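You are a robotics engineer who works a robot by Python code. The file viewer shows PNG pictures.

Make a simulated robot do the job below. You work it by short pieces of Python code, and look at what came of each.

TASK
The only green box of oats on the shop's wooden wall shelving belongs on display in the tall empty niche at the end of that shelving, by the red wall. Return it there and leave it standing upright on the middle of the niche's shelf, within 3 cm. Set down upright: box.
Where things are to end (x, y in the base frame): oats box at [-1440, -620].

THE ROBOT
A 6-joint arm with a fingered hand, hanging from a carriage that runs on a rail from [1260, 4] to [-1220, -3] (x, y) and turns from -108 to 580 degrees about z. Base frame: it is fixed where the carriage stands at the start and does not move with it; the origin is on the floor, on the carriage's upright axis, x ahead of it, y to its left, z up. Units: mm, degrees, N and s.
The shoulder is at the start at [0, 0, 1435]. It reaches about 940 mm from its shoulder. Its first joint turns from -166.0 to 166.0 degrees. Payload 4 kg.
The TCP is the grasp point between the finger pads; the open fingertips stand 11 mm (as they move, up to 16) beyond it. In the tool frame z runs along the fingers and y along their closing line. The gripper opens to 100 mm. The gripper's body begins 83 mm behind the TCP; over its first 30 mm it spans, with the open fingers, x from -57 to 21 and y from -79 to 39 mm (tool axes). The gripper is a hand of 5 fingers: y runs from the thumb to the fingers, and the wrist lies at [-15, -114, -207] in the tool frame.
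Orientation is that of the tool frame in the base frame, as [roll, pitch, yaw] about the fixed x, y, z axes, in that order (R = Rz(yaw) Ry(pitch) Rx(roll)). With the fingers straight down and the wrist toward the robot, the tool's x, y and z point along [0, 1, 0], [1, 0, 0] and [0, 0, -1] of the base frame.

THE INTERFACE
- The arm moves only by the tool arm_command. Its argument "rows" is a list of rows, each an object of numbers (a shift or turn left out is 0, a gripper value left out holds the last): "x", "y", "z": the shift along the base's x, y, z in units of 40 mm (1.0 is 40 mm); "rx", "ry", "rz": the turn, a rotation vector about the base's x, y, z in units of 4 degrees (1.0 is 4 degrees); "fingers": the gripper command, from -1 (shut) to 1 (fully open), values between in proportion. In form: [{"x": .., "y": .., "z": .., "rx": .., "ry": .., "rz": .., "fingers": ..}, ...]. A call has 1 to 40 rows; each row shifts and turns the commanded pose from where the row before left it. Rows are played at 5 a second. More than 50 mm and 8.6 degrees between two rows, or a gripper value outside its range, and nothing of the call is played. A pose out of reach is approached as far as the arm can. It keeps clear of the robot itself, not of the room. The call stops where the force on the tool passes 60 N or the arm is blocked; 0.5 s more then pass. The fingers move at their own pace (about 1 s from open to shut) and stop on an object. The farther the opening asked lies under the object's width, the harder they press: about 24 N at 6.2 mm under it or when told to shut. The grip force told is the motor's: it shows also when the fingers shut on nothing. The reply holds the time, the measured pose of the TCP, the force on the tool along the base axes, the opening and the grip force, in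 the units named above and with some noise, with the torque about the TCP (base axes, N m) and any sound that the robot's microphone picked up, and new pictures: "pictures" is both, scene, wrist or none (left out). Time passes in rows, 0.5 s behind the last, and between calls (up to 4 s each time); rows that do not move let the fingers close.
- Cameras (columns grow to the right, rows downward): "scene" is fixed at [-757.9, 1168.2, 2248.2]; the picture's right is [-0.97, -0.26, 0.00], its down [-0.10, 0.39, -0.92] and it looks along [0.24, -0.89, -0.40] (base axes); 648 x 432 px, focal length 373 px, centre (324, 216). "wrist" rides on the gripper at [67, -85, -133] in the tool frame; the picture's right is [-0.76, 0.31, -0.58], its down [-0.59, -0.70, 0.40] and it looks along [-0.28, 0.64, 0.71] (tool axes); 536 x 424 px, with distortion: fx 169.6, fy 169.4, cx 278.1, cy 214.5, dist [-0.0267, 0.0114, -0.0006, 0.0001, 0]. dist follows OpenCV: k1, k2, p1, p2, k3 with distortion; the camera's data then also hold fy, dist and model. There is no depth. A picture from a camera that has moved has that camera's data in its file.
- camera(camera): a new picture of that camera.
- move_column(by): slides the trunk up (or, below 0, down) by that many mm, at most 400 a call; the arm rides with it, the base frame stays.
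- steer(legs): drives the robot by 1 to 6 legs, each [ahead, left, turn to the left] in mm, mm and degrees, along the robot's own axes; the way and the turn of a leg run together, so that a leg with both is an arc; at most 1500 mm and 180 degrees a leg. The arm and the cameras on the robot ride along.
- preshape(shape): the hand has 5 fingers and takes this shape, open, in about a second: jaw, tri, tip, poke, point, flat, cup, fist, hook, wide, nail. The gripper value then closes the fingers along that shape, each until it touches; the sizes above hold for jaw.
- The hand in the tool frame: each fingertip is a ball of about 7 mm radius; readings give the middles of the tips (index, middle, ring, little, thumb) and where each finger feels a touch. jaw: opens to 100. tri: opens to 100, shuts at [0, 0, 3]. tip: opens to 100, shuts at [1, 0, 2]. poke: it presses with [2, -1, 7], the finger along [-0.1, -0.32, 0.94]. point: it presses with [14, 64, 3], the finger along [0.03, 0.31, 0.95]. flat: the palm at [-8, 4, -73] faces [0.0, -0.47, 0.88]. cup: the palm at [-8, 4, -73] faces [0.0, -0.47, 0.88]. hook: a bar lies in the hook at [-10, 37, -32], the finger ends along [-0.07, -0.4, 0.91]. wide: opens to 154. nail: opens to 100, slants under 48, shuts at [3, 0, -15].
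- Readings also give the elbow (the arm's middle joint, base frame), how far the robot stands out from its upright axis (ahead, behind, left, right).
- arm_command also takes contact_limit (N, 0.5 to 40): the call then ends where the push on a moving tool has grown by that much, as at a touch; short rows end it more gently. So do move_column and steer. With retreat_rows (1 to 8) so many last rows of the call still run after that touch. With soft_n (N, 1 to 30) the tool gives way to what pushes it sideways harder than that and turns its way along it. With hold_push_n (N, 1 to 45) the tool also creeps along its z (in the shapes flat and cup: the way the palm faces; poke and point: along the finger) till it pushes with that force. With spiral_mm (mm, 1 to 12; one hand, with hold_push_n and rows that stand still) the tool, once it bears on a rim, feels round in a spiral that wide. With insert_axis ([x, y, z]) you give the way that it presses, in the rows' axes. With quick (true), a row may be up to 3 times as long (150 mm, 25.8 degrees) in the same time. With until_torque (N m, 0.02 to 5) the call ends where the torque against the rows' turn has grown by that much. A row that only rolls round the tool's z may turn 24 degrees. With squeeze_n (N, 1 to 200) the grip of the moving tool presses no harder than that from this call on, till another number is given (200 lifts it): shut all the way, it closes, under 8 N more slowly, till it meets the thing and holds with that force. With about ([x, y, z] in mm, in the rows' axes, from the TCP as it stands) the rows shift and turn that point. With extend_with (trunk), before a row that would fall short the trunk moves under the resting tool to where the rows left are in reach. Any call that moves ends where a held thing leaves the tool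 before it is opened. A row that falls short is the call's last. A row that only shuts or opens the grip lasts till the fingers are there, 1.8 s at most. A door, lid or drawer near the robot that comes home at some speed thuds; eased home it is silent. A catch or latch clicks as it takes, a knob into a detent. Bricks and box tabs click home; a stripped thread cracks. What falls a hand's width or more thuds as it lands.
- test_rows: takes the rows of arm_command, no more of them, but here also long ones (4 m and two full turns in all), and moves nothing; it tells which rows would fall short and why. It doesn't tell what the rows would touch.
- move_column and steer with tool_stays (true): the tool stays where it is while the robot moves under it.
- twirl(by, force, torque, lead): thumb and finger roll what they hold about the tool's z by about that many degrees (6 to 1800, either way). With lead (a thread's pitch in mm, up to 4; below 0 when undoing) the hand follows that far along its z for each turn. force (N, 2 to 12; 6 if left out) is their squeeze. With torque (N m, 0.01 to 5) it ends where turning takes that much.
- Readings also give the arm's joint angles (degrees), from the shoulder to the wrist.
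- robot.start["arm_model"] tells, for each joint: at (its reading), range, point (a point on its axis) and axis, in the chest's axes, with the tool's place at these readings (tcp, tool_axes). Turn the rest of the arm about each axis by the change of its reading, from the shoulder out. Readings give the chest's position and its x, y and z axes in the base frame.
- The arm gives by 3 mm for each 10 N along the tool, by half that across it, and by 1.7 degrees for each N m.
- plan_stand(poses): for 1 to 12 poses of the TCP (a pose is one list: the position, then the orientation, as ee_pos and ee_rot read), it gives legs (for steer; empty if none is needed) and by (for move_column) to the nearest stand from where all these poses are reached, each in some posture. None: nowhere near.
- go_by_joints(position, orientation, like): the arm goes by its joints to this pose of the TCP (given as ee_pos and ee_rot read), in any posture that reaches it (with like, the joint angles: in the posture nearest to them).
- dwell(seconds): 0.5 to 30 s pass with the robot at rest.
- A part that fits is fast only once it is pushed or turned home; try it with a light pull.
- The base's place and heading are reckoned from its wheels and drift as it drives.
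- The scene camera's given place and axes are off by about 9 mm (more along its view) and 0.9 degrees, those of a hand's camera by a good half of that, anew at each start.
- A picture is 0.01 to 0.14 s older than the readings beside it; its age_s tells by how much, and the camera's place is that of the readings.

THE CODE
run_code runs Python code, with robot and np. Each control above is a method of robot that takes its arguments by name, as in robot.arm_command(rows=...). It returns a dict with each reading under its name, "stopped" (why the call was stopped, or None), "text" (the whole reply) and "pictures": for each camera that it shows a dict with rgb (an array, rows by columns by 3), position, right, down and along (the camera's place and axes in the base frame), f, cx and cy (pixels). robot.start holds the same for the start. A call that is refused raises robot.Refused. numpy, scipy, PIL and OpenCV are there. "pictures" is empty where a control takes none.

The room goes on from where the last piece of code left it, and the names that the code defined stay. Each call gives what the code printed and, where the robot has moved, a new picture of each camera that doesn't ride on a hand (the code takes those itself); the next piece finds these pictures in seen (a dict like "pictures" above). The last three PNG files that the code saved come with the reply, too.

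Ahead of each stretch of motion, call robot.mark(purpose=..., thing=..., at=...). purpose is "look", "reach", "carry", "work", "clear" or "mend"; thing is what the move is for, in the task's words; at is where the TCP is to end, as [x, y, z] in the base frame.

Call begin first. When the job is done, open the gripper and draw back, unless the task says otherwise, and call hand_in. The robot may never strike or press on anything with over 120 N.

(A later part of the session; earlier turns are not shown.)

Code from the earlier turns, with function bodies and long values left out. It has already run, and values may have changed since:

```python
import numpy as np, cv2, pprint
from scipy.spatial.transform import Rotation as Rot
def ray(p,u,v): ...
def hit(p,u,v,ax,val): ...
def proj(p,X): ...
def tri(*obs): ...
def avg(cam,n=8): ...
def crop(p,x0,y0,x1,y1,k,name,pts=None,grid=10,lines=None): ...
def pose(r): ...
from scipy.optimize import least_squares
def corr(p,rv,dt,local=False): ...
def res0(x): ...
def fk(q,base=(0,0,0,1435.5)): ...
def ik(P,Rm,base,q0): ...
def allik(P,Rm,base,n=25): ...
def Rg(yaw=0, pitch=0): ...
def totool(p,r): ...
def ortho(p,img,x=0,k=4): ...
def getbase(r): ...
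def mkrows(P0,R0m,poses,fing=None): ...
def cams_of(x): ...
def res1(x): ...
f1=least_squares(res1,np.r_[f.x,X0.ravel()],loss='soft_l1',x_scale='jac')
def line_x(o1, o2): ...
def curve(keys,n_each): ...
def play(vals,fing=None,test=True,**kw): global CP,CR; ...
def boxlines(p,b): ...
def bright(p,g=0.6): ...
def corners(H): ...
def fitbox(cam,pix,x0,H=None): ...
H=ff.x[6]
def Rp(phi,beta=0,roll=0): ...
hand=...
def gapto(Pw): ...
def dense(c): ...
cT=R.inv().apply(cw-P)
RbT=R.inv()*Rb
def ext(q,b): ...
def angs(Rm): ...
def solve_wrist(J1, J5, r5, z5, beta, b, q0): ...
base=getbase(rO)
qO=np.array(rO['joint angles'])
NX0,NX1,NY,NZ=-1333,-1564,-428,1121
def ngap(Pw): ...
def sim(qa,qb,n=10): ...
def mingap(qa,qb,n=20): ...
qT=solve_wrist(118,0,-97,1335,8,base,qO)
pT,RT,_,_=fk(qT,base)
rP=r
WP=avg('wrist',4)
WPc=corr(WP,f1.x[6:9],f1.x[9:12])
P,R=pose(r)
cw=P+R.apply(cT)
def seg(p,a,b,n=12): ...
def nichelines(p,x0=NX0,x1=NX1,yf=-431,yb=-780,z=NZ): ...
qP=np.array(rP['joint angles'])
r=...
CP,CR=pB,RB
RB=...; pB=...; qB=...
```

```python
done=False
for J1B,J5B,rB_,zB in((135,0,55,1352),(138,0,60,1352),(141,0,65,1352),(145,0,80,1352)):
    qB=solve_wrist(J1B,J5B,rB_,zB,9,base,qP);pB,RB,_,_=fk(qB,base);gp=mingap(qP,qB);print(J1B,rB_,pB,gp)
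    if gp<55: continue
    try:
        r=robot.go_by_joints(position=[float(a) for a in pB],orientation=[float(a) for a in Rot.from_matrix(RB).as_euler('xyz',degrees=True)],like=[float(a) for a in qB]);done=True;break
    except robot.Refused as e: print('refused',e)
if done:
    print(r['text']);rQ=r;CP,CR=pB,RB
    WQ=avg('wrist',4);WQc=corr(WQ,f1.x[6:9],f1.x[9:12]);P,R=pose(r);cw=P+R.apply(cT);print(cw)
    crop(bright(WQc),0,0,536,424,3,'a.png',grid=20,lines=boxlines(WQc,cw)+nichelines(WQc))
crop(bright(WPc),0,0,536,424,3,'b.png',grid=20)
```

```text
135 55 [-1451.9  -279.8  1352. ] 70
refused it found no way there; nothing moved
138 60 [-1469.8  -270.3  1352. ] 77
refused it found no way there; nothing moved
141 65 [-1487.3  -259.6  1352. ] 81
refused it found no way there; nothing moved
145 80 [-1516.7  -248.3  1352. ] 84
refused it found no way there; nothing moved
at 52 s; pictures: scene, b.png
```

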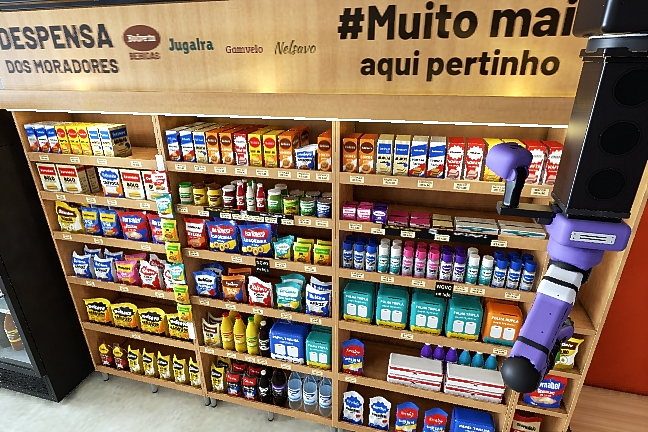

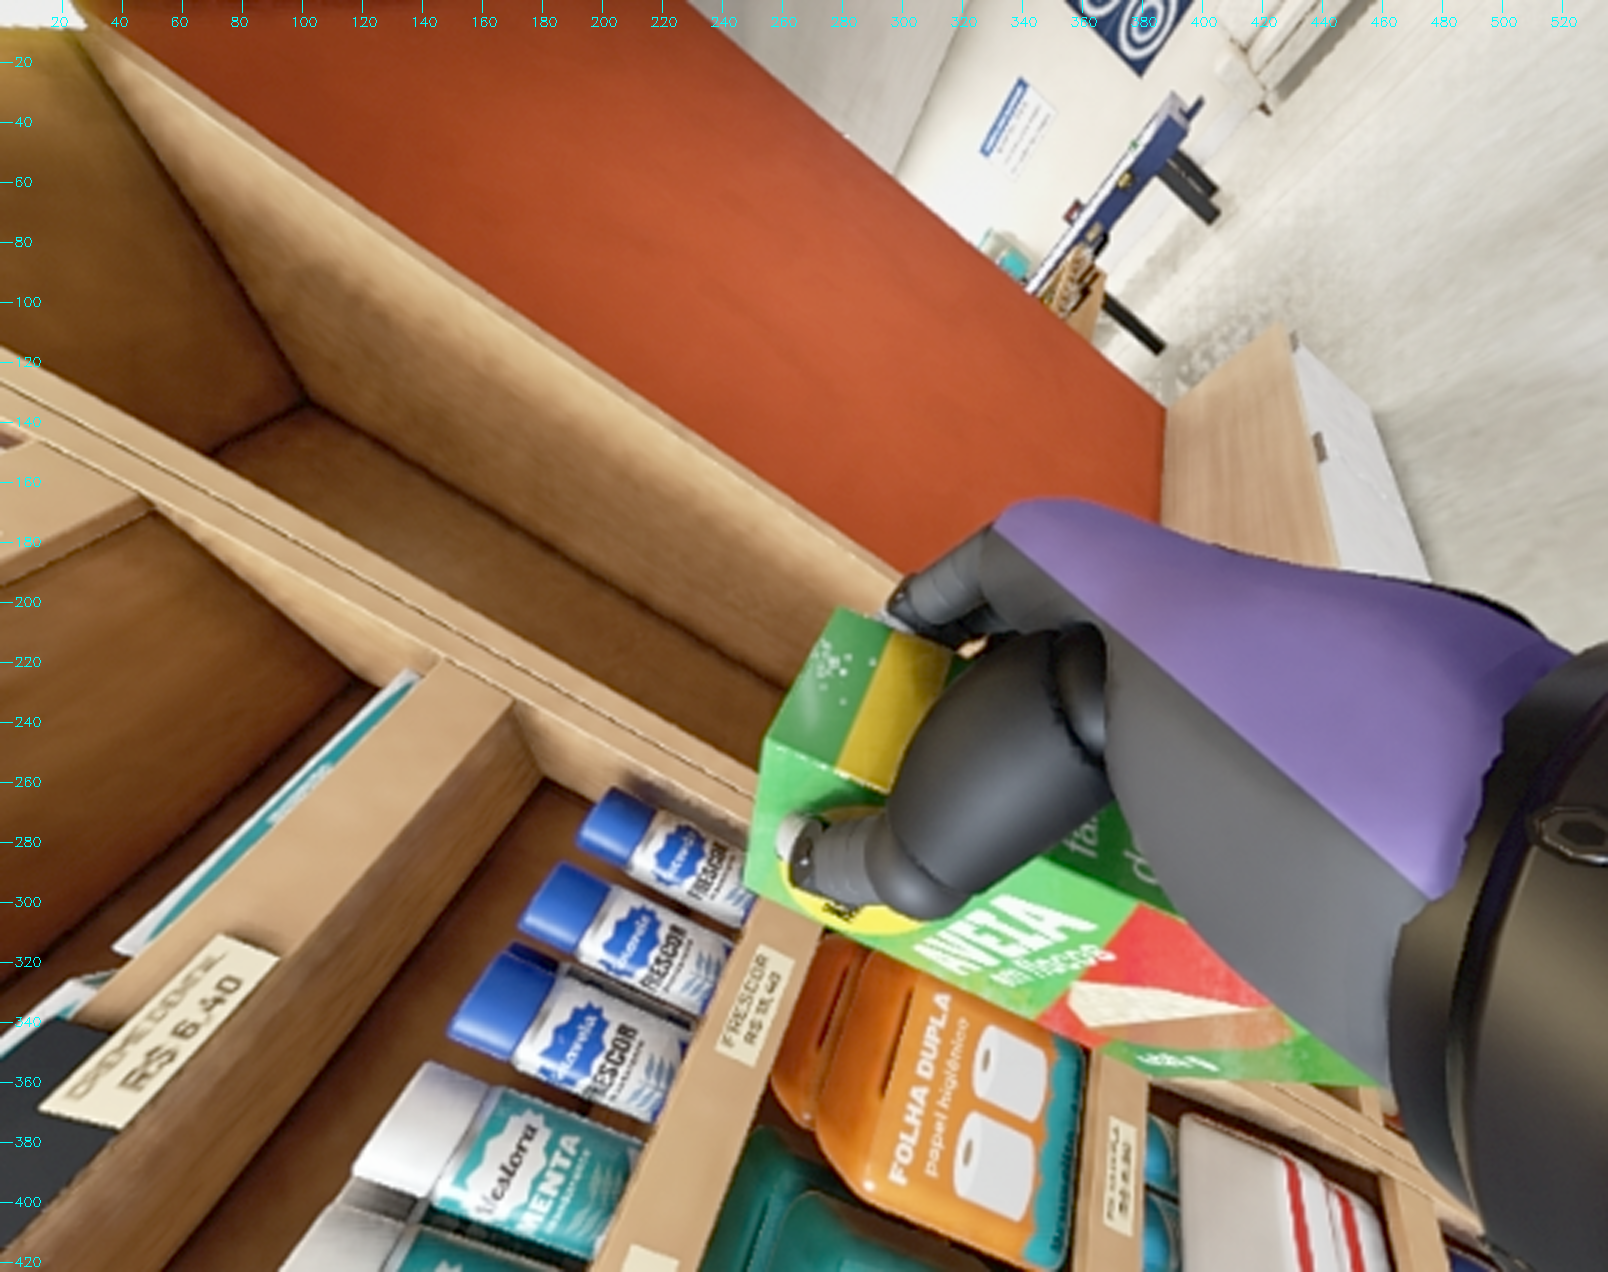

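```python
done=False
for J1B,J5B,rB_,zB in((131.5,0,105,1352),(131,0,125,1352),(145,0,120,1352),(152,0,150,1352),(158,0,130,1352)):
    qB=solve_wrist(J1B,J5B,rB_,zB,9,base,qP);pB,RB,_,_=fk(qB,base);gp=mingap(qP,qB);print(J1B,rB_,pB,gp)
    if gp<40: continue
    try:
        r=robot.go_by_joints(position=[float(a) for a in pB],orientation=[float(a) for a in Rot.from_matrix(RB).as_euler('xyz',degrees=True)],like=[float(a) for a in qB]);done=True;break
    except robot.Refused as e: print('refused',e)
if done:
    print(r['text']);rQ=r;CP,CR=pB,RB
    WQ=avg('wrist',4);WQc=corr(WQ,f1.x[6:9],f1.x[9:12]);P,R=pose(r);cw=P+R.apply(cT);print(cw)
    crop(bright(WQc),0,0,536,424,3,'a.png',grid=20,lines=boxlines(WQc,cw)+nichelines(WQc))
```

```text
131.5 105 [-1467.8  -330.4  1352. ] 46
refused it found no way there; nothing moved
131 125 [-1478.   -347.3  1352. ] 41
refused it found no way there; nothing moved
145 120 [-1549.3  -270.5  1352. ] 53
refused it found no way there; nothing moved
152 150 [-1605.7  -241.3  1352. ] 68
refused it found no way there; nothing moved
158 130 [-1610.   -191.9  1352. ] 94
refused it found no way there; nothing moved
at 52 s; pictures: scene
```

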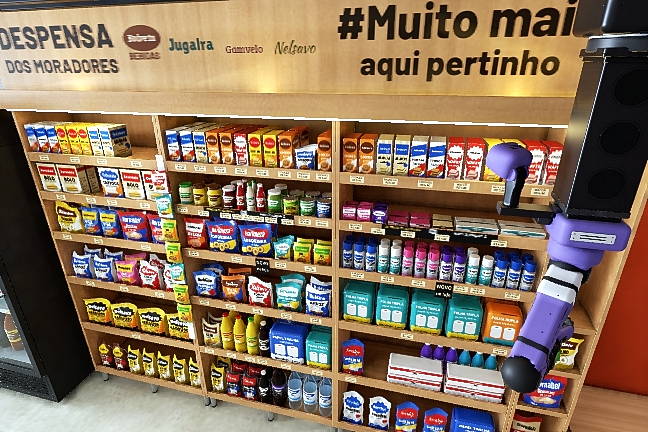

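```python
th=np.radians(qP[0]-base[2]);u=np.array([np.cos(th),-np.sin(th),0]);r5P=(fk(qP,base)[2][3]-[base[0],base[1],0])@u;print(r5P)
kv=curve([[118,0,-97,1335,8],[127,0,-85,1343,8.5],[132.5,0,-50,1350,9]],[3,3]);q=qP;pa=[]
for k in kv:
    q=solve_wrist(*k,base,q);pa.append(fk(q,base)[:2])
print(q,pa[-1][0],mingap(qP,q))
rows=mkrows(CP,CR,pa);t=robot.test_rows(rows=rows);print(t['text'])
assert 'every row is in reach' in t['text']
r=robot.arm_command(rows=rows);print(r['text']);CP,CR=pa[-1];rP2=r;qP2=np.array(r['joint angles'])
WP2=avg('wrist',4);WP2c=corr(WP2,f1.x[6:9],f1.x[9:12])
done=False
for J1B,J5B,rB_,zB in((132,0,70,1352),(131.5,0,105,1352),(136,0,60,1352)):
    qB=solve_wrist(J1B,J5B,rB_,zB,9,base,qP2);pB,RB,_,_=fk(qB,base);gp=mingap(qP2,qB);print(J1B,rB_,pB,gp)
    if gp<40: continue
    try:
        r=robot.go_by_joints(position=[float(a) for a in pB],orientation=[float(a) for a in Rot.from_matrix(RB).as_euler('xyz',degrees=True)],like=[float(a) for a in qB]);done=True;break
    except robot.Refused as e: print('refused',e)
if done:
    print(r['text']);rQ=r;CP,CR=pB,RB
WQ=avg('wrist',4);WQc=corr(WQ,f1.x[6:9],f1.x[9:12]);P,R=pose(r);cw=P+R.apply(cT);print(cw)
crop(bright(WQc),0,0,536,424,3,'a.png',grid=20,lines=boxlines(WQc,cw)+nichelines(WQc))
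```

```text
-97.86473852399219
[132.5 -56.2   0.  135.1   0.   18.3  95.4] [-1366.9  -212.4  1350. ] 112
every row is in reach
fingertips at the last pose, as now bent (base frame): [[-1398.0, -212.0, 1357.0], [-1397.0, -215.0, 1340.0], [-1397.0, -214.0, 1322.0], [-1419.0, -193.0, 1304.0], [-1334.0, -219.0, 1349.0]]
time: 53.6
ee_pos: [-1367.5, -213.6, 1349.8]
ee_rot: [-0.1, -81.1, 84.6]
force: [-1.2, -0.3, -4.4]
torque: [0.07, 0.01, -0.01]
gripper_width: 50.5
grip_force: 24.4
shape: wide
fingertips: [[5.7, 30.8, 3.9], [-11.2, 29.5, 4.3], [-28.0, 30.2, -0.6], [-42.8, 55.3, -21.7], [0.0, -33.3, 3.2]]
touch: [[5.6, 27.0, 3.0], [-11.2, 25.8, 3.8], [-27.8, 24.4, -0.5], -, [-1.4, -28.3, 2.8]]
joint angles: [132.7, -56.2, 0.0, 135.2, -0.4, 18.2, 95.3]
elbow: [-1019.4, 207.0, 1400.9]
joints allow a turn about the tool's z of: [30.0, -40.0]
trunk travel left (down, up): [-593.0, 7.0]
robot x, y, heading: [-1213.2, -3.7, -0.8]
stands out: [305.0, 211.0, 292.0, 229.0]
chest position: [-1214.4, -3.5, 1640.2]
chest axes: [[0.9999, -0.012, 0.0001], [0.012, 0.9999, 0.0001], [-0.0001, -0.0001, 1.0]]
132 70 [-1447.2  -302.8  1352. ] 82
refused it found no way there; nothing moved
131.5 105 [-1467.8  -330.4  1352. ] 60
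refused it found no way there; nothing moved
136 60 [-1460.3  -279.   1352. ] 80
refused it found no way there; nothing moved
[[-1324.1  -138.4  1197. ]
 [-1337.5  -188.7  1378.1]
 [-1379.8  -133.1  1194.4]
 [-1393.2  -183.4  1375.4]
 [-1334.8  -266.9  1160.5]
 [-1348.2  -317.2  1341.6]
 [-1390.5  -261.5  1157.9]
 [-1403.9  -311.9  1338.9]]
at 54 s; pictures: scene, a.png
```

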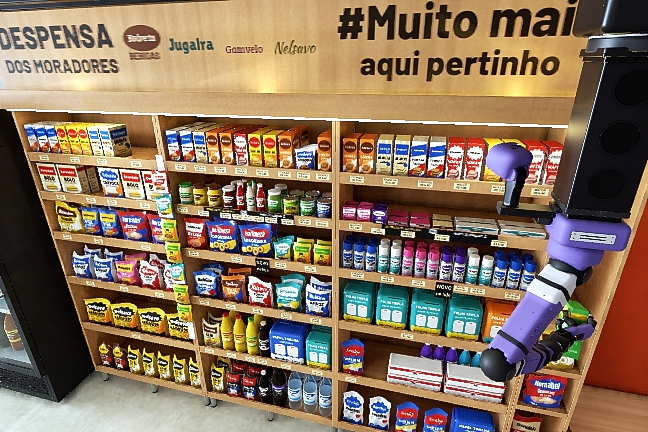

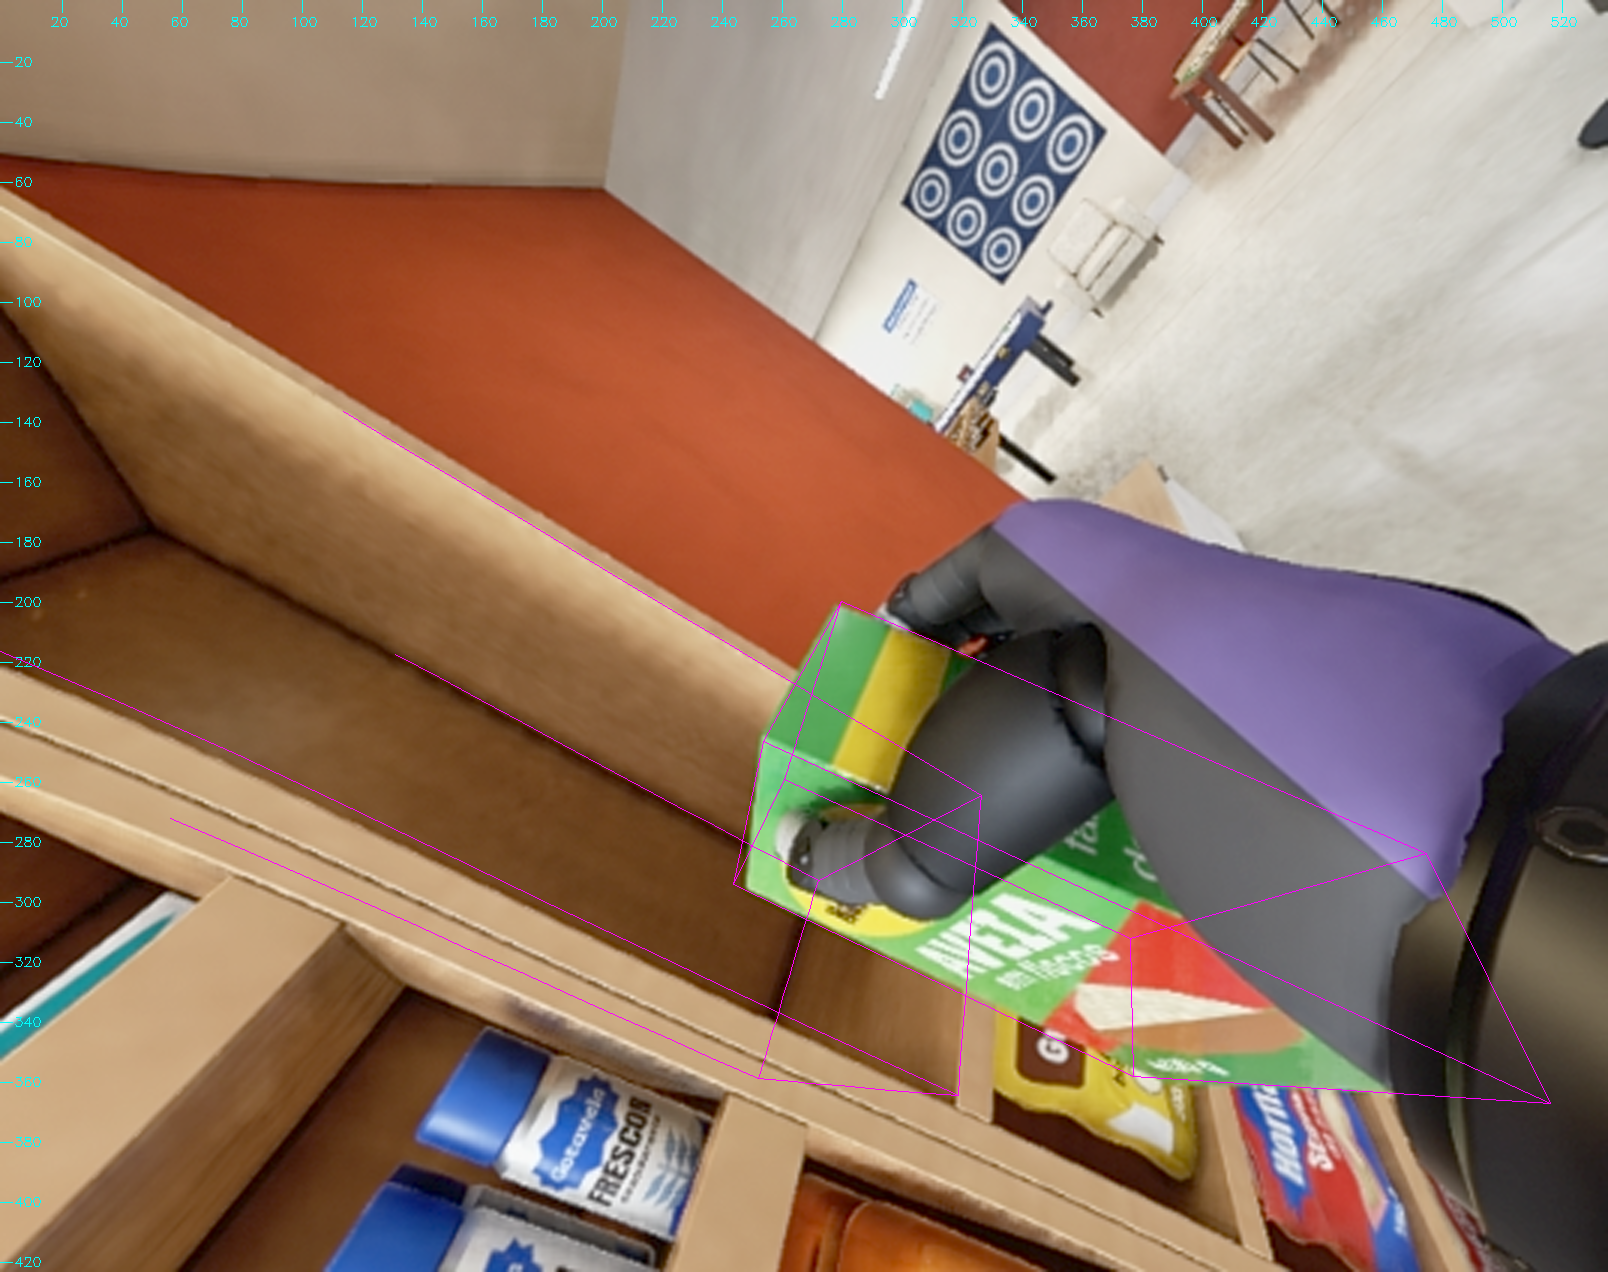

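```python
def tryj(cands,q0,mg=40):
    global CP,CR
    for J1B,J5B,rB_,zB in cands:
        qB=solve_wrist(J1B,J5B,rB_,zB,9,base,q0);pB,RB,_,_=fk(qB,base);gp=mingap(q0,qB);print(J1B,J5B,rB_,pB,angs(RB),gp)
        if gp<mg: continue
        try:
            r=robot.go_by_joints(position=[float(a) for a in pB],orientation=[float(a) for a in Rot.from_matrix(RB).as_euler('xyz',degrees=True)],like=[float(a) for a in qB])
            CP,CR=pB,RB;print(r['text']);return r
        except robot.Refused as e: print('refused',e)
rr=tryj([(132.5,0,45,1352),(132.5,0,28,1352),(145,0,45,1352),(155,0,50,1352),(162,0,60,1352)],qP2)
```

```text
132.5 0 45 [-1432.8  -282.7  1352. ] [95.8  9.  -0. ] 87
refused it found no way there; nothing moved
132.5 0 28 [-1421.3  -270.3  1352. ] [95.8  9.   0. ] 87
refused it found no way there; nothing moved
145 0 45 [-1488.1  -228.8  1352. ] [108.3   9.   -0. ] 110
refused it found no way there; nothing moved
155 0 50 [-1527.6  -179.9  1352. ] [118.3   9.    0. ] 111
refused it found no way there; nothing moved
162 0 60 [-1556.2  -143.3  1352. ] [125.3   9.   -0. ] 111
refused it found no way there; nothing moved
at 54 s; pictures: scene
```

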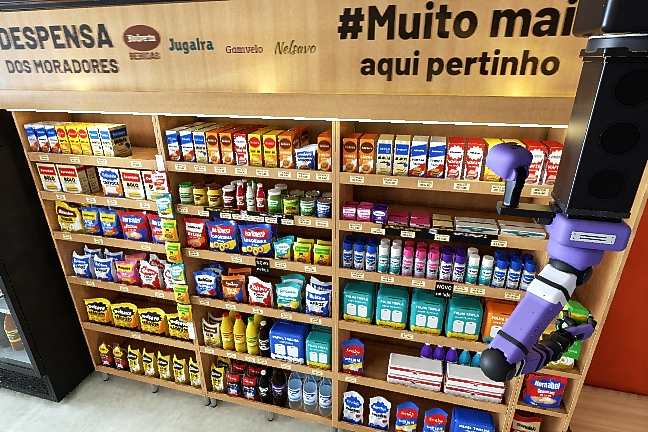

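```python
rr=tryj([(132.5,0,-25,1351),(132.5,0,-42,1350)],qP2)
```

```text
132.5 0 -25 [-1384.6  -231.2  1351. ] [95.8  9.  -0. ] 98
time: 54.5
ee_pos: [-1385.8, -230.9, 1349.7]
ee_rot: [-0.1, -81.1, 84.5]
force: [0.5, 0.6, -2.9]
torque: [0.03, 0.0, 0.02]
gripper_width: 50.5
grip_force: 24.1
shape: wide
fingertips: [[5.7, 30.8, 3.9], [-11.2, 29.5, 4.3], [-28.0, 30.2, -0.6], [-42.8, 55.3, -21.7], [0.0, -33.3, 3.2]]
touch: [[5.5, 26.2, 2.7], [-11.0, 25.7, 3.9], [-28.2, 24.4, 0.1], -, [-1.1, -28.0, 3.2]]
joint angles: [133.3, -51.8, 0.0, 134.8, -1.0, 14.1, 95.3]
elbow: [-1029.2, 189.3, 1381.4]
trunk travel left (down, up): [-593.0, 7.0]
robot x, y, heading: [-1213.1, -3.7, -0.8]
stands out: [305.0, 229.0, 276.0, 247.0]
chest position: [-1214.4, -3.4, 1640.2]
chest axes: [[0.9999, -0.012, 0.0001], [0.012, 0.9999, 0.0002], [-0.0001, -0.0002, 1.0]]
at 54 s; pictures: scene
```

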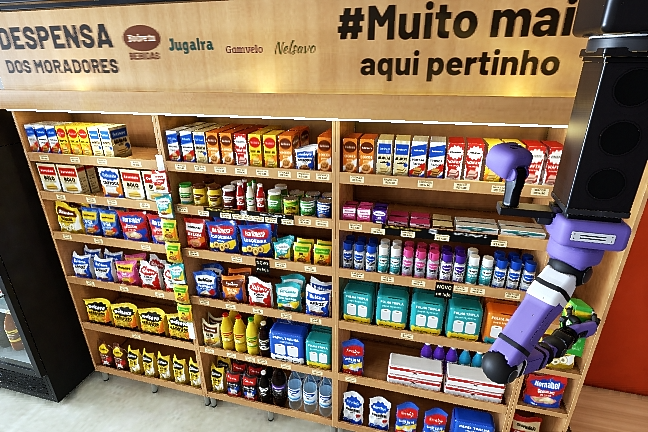

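```python
qR=np.array(rr['joint angles']);P,R=pose(rr)
th=np.radians(qR[0]-base[2]);u=np.array([np.cos(th),-np.sin(th),0]);nrm=np.array([np.sin(th),np.cos(th),0])
def tst(rows): return robot.test_rows(rows=rows)['text'].split('\n')[0][:150]
def row(d): return dict(x=float(d[0]/40),y=float(d[1]/40),z=float(d[2]/40))
for da in(-6,-4,-2,-1,0,1,2,4,6):
    a=th+np.radians(da);uu=np.array([np.cos(a),-np.sin(a),0])
    print(da,tst([row(uu*49),row(uu*45)]))
for stp in(10,3): print(stp,tst([row(u*stp)]*30 if stp==3 else [row(u*stp)]*9))
```

```text
-6 would fall short: row 1 (row 1: joint 1 at its end (1 is at the shoulder); short by 24.0 mm and 0.0 degrees; another posture of the arm reaches the la
-4 would fall short: row 1 (row 1: joint 1 at its end (1 is at the shoulder); short by 23.0 mm and 0.0 degrees; another posture of the arm reaches the la
-2 every row is in reach
-1 every row is in reach
0 every row is in reach
1 every row is in reach
2 every row is in reach
4 every row is in reach
6 would fall short: row 1 (row 1: the arm can't take that pose from this posture; short by 22.0 mm and 0.0 degrees; another posture of the arm reaches t
10 every row is in reach
3 every row is in reach
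at 54 s; pictures: scene
```

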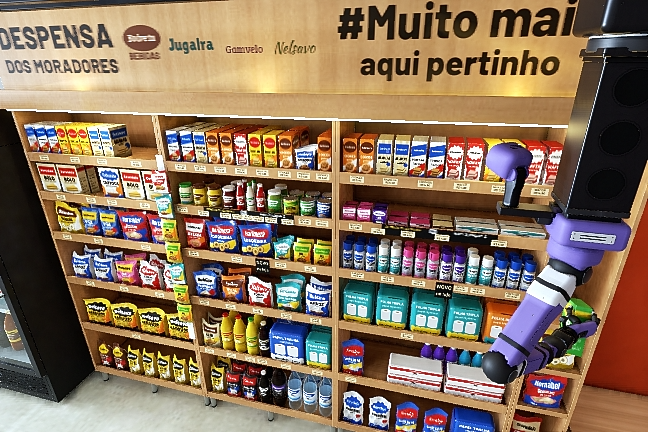

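```python
a=th+np.radians(1);uu=np.array([np.cos(a),-np.sin(a),0])
rows=[row(uu*d) for d in(14,32,32,17)]
t=tst(rows);print(t);assert 'every row' in t
r=robot.arm_command(rows=rows);print(r['text']);rQ=r;CP=CP+uu*95
WQ=avg('wrist',6);WQc=corr(WQ,f1.x[6:9],f1.x[9:12]);P,R=pose(r);cw=P+R.apply(cT);print(cw,CP)
crop(bright(WQc),0,0,536,424,3,'a.png',grid=20,lines=boxlines(WQc,cw)+nichelines(WQc))
```

```text
every row is in reach
time: 55.6
ee_pos: [-1451.5, -297.9, 1350.5]
ee_rot: [-0.1, -81.0, 84.6]
force: [-0.2, 0.3, -4.1]
torque: [0.0, 0.02, 0.0]
gripper_width: 50.5
grip_force: 23.9
shape: wide
fingertips: [[5.7, 30.8, 3.9], [-11.2, 29.5, 4.3], [-28.0, 30.2, -0.6], [-42.8, 55.3, -21.7], [0.0, -33.3, 3.2]]
touch: [[5.7, 26.6, 3.1], [-10.7, 25.5, 3.7], [-27.5, 25.3, 0.2], -, [-1.5, -28.0, 3.8]]
joint angles: [135.5, -35.1, 0.0, 129.7, -3.2, 2.6, 95.7]
elbow: [-1082.6, 123.8, 1313.8]
joints allow a turn about the tool's z of: [40.0, -60.0]
trunk travel left (down, up): [-593.0, 7.0]
robot x, y, heading: [-1213.1, -3.7, -0.8]
stands out: [305.0, 295.0, 206.0, 315.0]
chest position: [-1215.9, -3.6, 1640.9]
chest axes: [[0.9999, -0.012, 0.0001], [0.012, 0.9999, 0.0001], [-0.0001, -0.0001, 1.0]]
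[[-1408.1  -223.   1197.6]
 [-1421.5  -273.   1378.7]
 [-1463.8  -217.6  1195. ]
 [-1477.2  -267.6  1376.1]
 [-1418.8  -351.6  1161.3]
 [-1432.2  -401.6  1342.4]
 [-1474.5  -346.2  1158.7]
 [-1487.9  -396.2  1339.8]] [-1451.7  -298.4  1351. ]
at 56 s; pictures: scene, a.png
```

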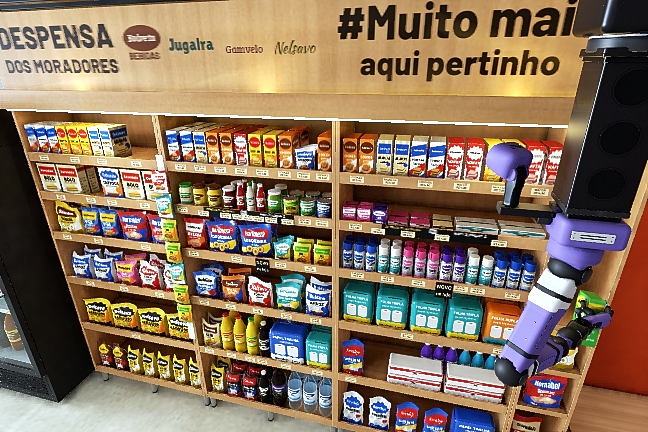

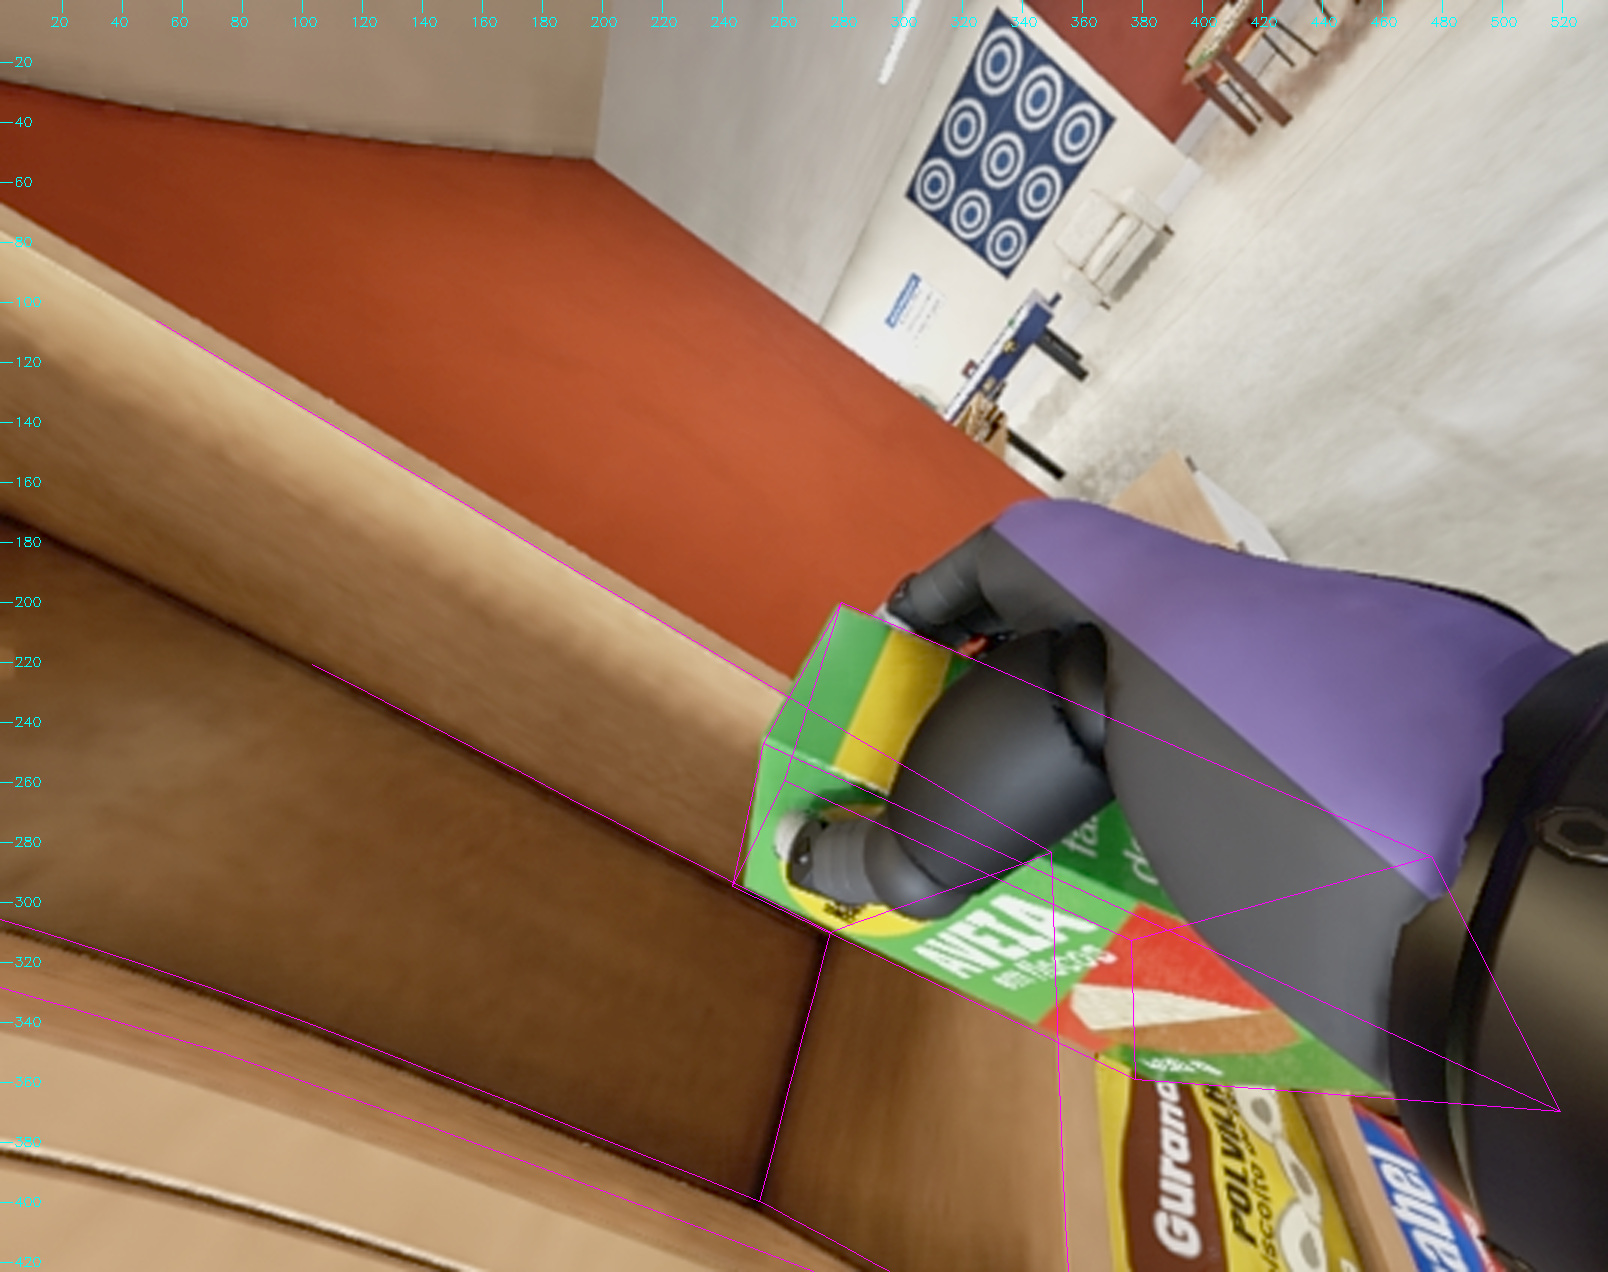

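```python
WP2c=corr(WP2,f1.x[6:9],f1.x[9:12])
ed=[(WQc,'BR',[(0,171),(100,221.5),(240,293)]),(WQc,'BL',[(0,309.5),(100,342),(200,382),(252,400)]),(WQc,'FL',[(0,344),(100,378),(200,422)]),
(WQc,'FR',[(52,106),(263,232)]),(WQc,'Bf',[(275,311),(253,400)]),(WQc,'Ff',[(350.5,350),(353,420)]),
(WP2c,'FL',[(0,223),(200,310),(300,357)]),(WP2c,'BR',[(49,175),(245,280)]),(WP2c,'FR',[(113,136),(263,223)]),(WP2c,'Ff',[(320,340),(318.5,365)]),(WP2c,'Bf',[(268,310),(259,335)]),
(WPc,'FL',[(0,115),(250,257)]),(WPc,'BR',[(101,134),(260,228)]),(WPc,'FR',[(151,95),(295,197)])]
def nres(x):
    cx,cy,wd,dp,z,a=x;Ra=Rot.from_euler('z',a,degrees=True);ex=Ra.apply([1,0,0]);ez=np.array([0,0,1.])
    cn={k:np.array([cx,cy,z])+Ra.apply([sx*wd/2,sy*dp/2,0]) for k,sx,sy in(('FL',1,1),('FR',-1,1),('BL',1,-1),('BR',-1,-1))}
    Ls={k:(v,ez) for k,v in cn.items()};Ls['Ff']=(cn['FL'],ex);Ls['Bf']=(cn['BL'],ex);out=[]
    for cam,k,px in ed:
        p0,d0=Ls[k];n=np.cross(p0-cam['position'],d0);n/=np.linalg.norm(n)
        out+=[170*(n@ray(cam,*uv)[1]) for uv in px]
    return np.r_[out,a/0.5]
fn=least_squares(nres,[-1448,-606,231,350,1121,0],loss='soft_l1');print(fn.x,fn.fun)
print(np.sqrt(np.diag(np.linalg.inv(fn.jac.T@fn.jac))))
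cx,cy,wd,dp,z,a=fn.x
crop(bright(WQc),0,0,536,424,3,'a.png',grid=20,lines=nichelines(WQc,cx+wd/2,cx-wd/2,cy+dp/2,cy-dp/2,z))
crop(bright(WQc),220,180,480,380,6,'b.png')
```

```text
[-1441.9  -596.5   230.1   347.4  1128.5    -0.2] [ 0.  -0.9 -0.3  0.4  0.7  0.2  1.3  0.3 -1.4 -4.5  0.5  0.6  0.1 -1.1  1.4  1.5 -0.3  2.   1.6 -0.2 -0.7  0.1  3.1  0.  -0.4 -1.6 -0.4  0.3 -0.9 -1.1  0.5
 -0.  -4.  -0.5]
[2.7 9.7 5.6 8.4 5.6 0.3]
at 56 s; pictures: a.png, b.png
```

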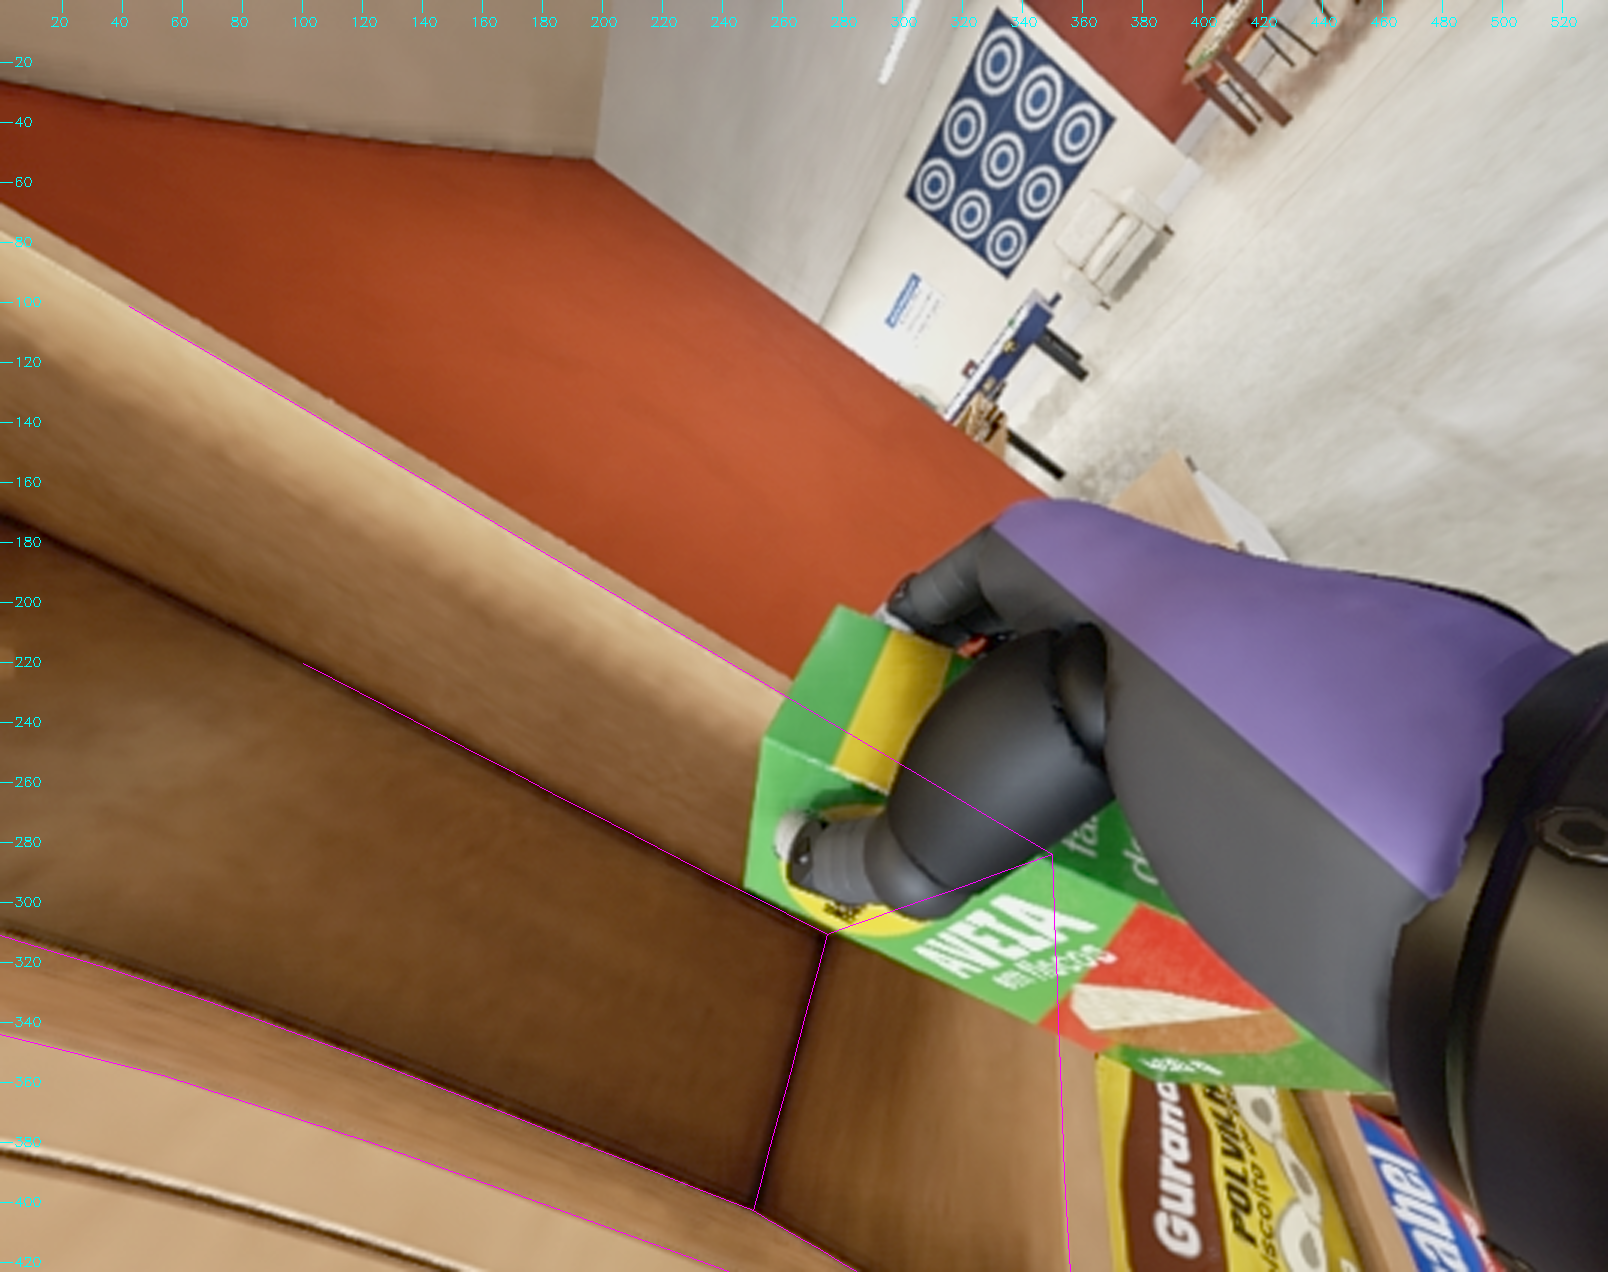

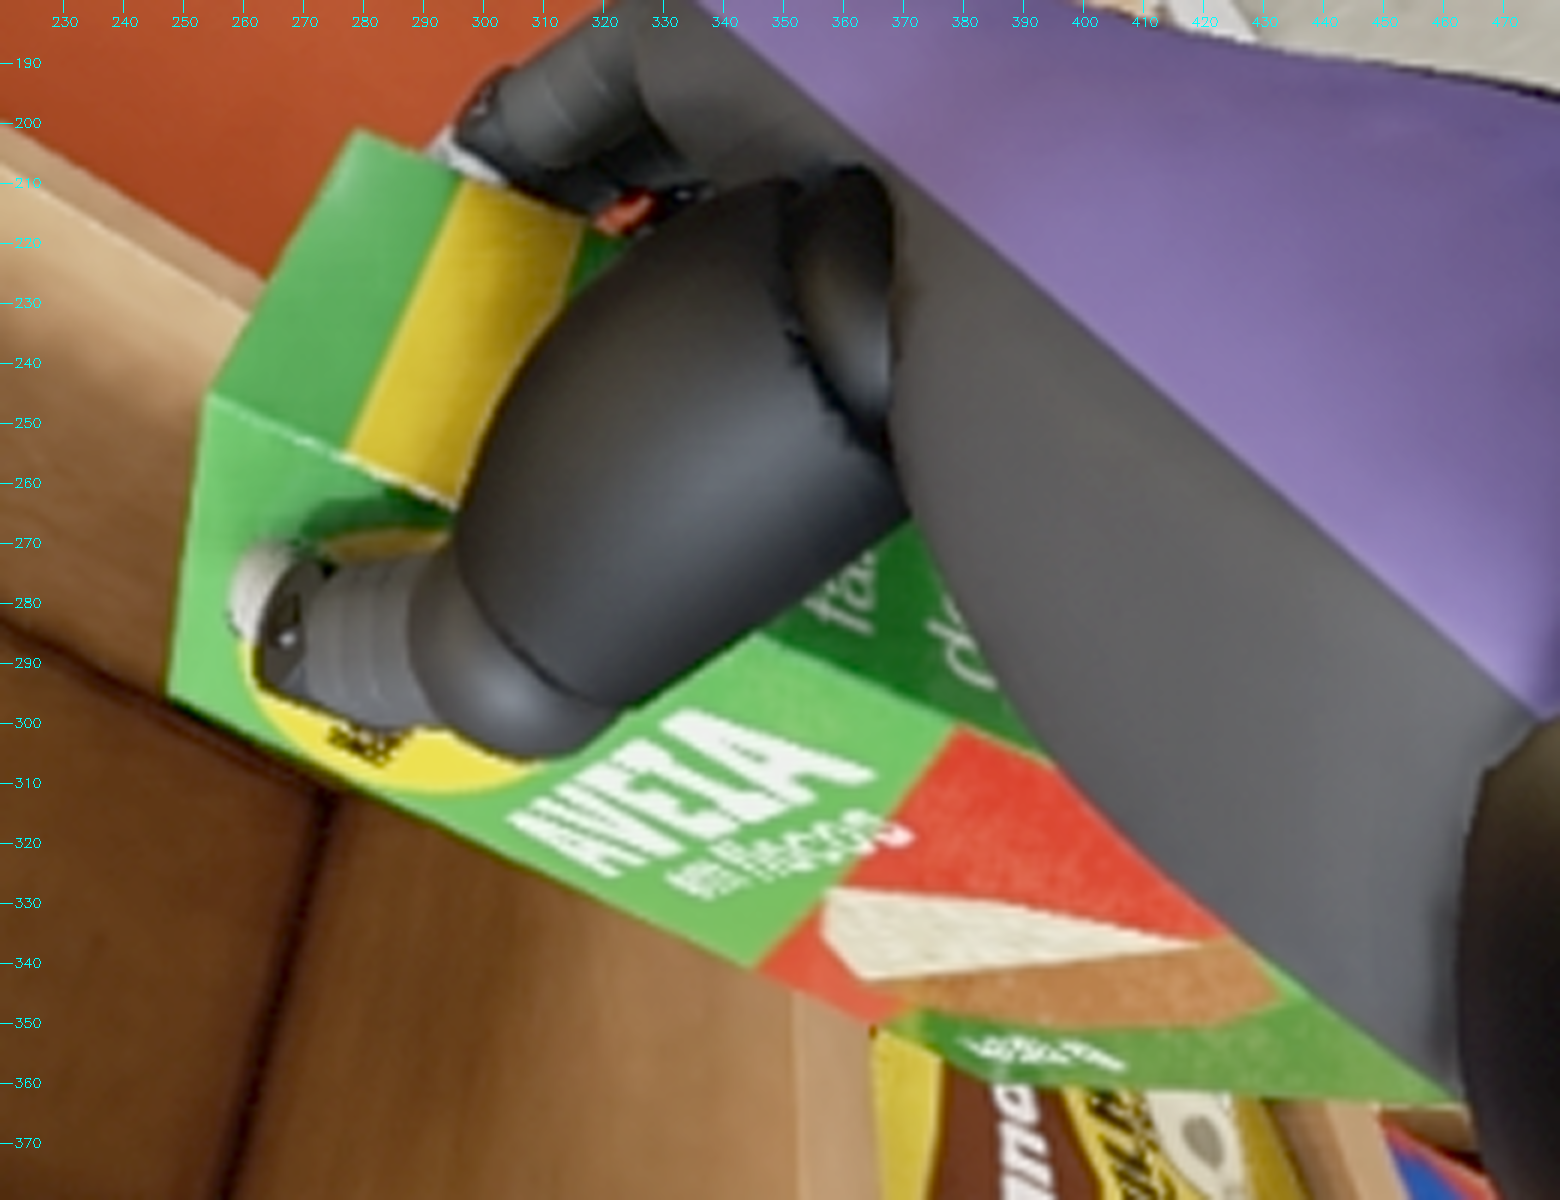

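```python
pixQ=dict(TR=(254,245),TRB=(279,200.5),TL=(247,295.5),BL=(386,360.5),red=(344.7,340.7),p1=(363.5,343),p2=(422,336.7),A3=(319,326),A2=(365.5,308.5))
P,R=pose(rQ);Rb0=R*RbT
fq=fitbox(WQc,pixQ,np.r_[cw[1],Rb0.as_rotvec(),H],H=H);Rb=Rot.from_rotvec(fq.x[3:6]);print(fq.fun,Rb.as_euler('xyz',degrees=True))
cw=fq.x[:3]+Rb.apply(corners(H));cT=R.inv().apply(cw-P);RbT=R.inv()*Rb;print(cT)
pinT=np.array([-3,-1,3.5]);pinB=Rb.inv().apply(P+R.apply(pinT)-fq.x[:3]);print('pinch in box',pinB)
NX0,NX1,NY,NZ=-1329,-1558,-424,1125
base=getbase(rQ)
def placeplan(phi,beta,roll,ctr,zf):
    Rm=Rp(phi,beta,roll);Rbx=Rot.from_matrix(Rm)*RbT;e=Rbx.as_euler('xyz',degrees=True)
    Rup=Rot.from_euler('z',e[2],degrees=True);piv=np.r_[ctr,zf]+Rup.apply([67,0,0])
    td=piv-Rm@cT[[4,6]].mean(0)
    pinU=piv+Rup.apply(pinB-[134,-28,-H]);up=pinU-Rm@pinT
    return td,up,e,piv
opened=np.array([[x,y,z] for x in(-45,14) for y,z in((53,5),(60,-30),(-54,5),(-60,-20))])
for ph in(55,60,65,70):
    td,up,e,piv=placeplan(ph,12,-4,[-1441,-613],1125);Rm=Rp(ph,12,-4)
    print(ph,td,up,e,ngap(td+cT@Rm.T),ngap(up+np.vstack([hand,opened])@Rm.T),ik(up,Rm,base,rQ['joint angles'])[0])
```

```text
[-0.8  0.8  0.6 -1.6 -0.1  0.2 -0.1  0.2 -0.1  0.4  0.1  0.3 -2.   0.1  2.1 -0.1  1.2 -0.3  0. ] [  2.9  18.1 -94.7]
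[[-134.4  -35.7 -109. ]
 [  33.2  -27.1  -23.3]
 [-136.9   20.2 -109.5]
 [  30.6   28.8  -23.8]
 [-195.3  -37.4   10.4]
 [ -27.7  -28.8   96. ]
 [-197.9   18.5    9.8]
 [ -30.3   27.2   95.5]]
pinch in box [ 40.  -27.5 -18.8]
55 [-1428.8  -624.3  1315.4] [-1459.   -587.7  1296.8] [ -1.3  15.1 -55.3] {'left': 19, 'right': 58, 'floor': 0} {'left': 80, 'right': 18, 'floor': 85} [132.9  16.4   0.   68.6 -42.4  15.7  90.6]
60 [-1429.9  -625.4  1315.4] [-1456.7  -586.2  1296.8] [ -1.3  15.1 -60.3] {'left': 26, 'right': 61, 'floor': 0} {'left': 76, 'right': 24, 'floor': 85} [129.7  12.6   0.   74.1 -33.9  14.7  92.2]
65 [-1431.   -626.3  1315.4] [-1454.3  -584.9  1296.8] [ -1.3  15.1 -65.3] {'left': 34, 'right': 65, 'floor': 0} {'left': 73, 'right': 32, 'floor': 85} [126.    9.5   0.   78.3 -24.9  14.   93.1]
70 [-1432.2  -627.1  1315.4] [-1451.8  -583.9  1296.8] [ -1.3  15.1 -70.3] {'left': 42, 'right': 69, 'floor': 0} {'left': 70, 'right': 39, 'floor': 85} [121.7   7.2   0.   81.3 -15.5  13.5  93.6]
at 56 s; pictures: none, as the robot has not moved
```

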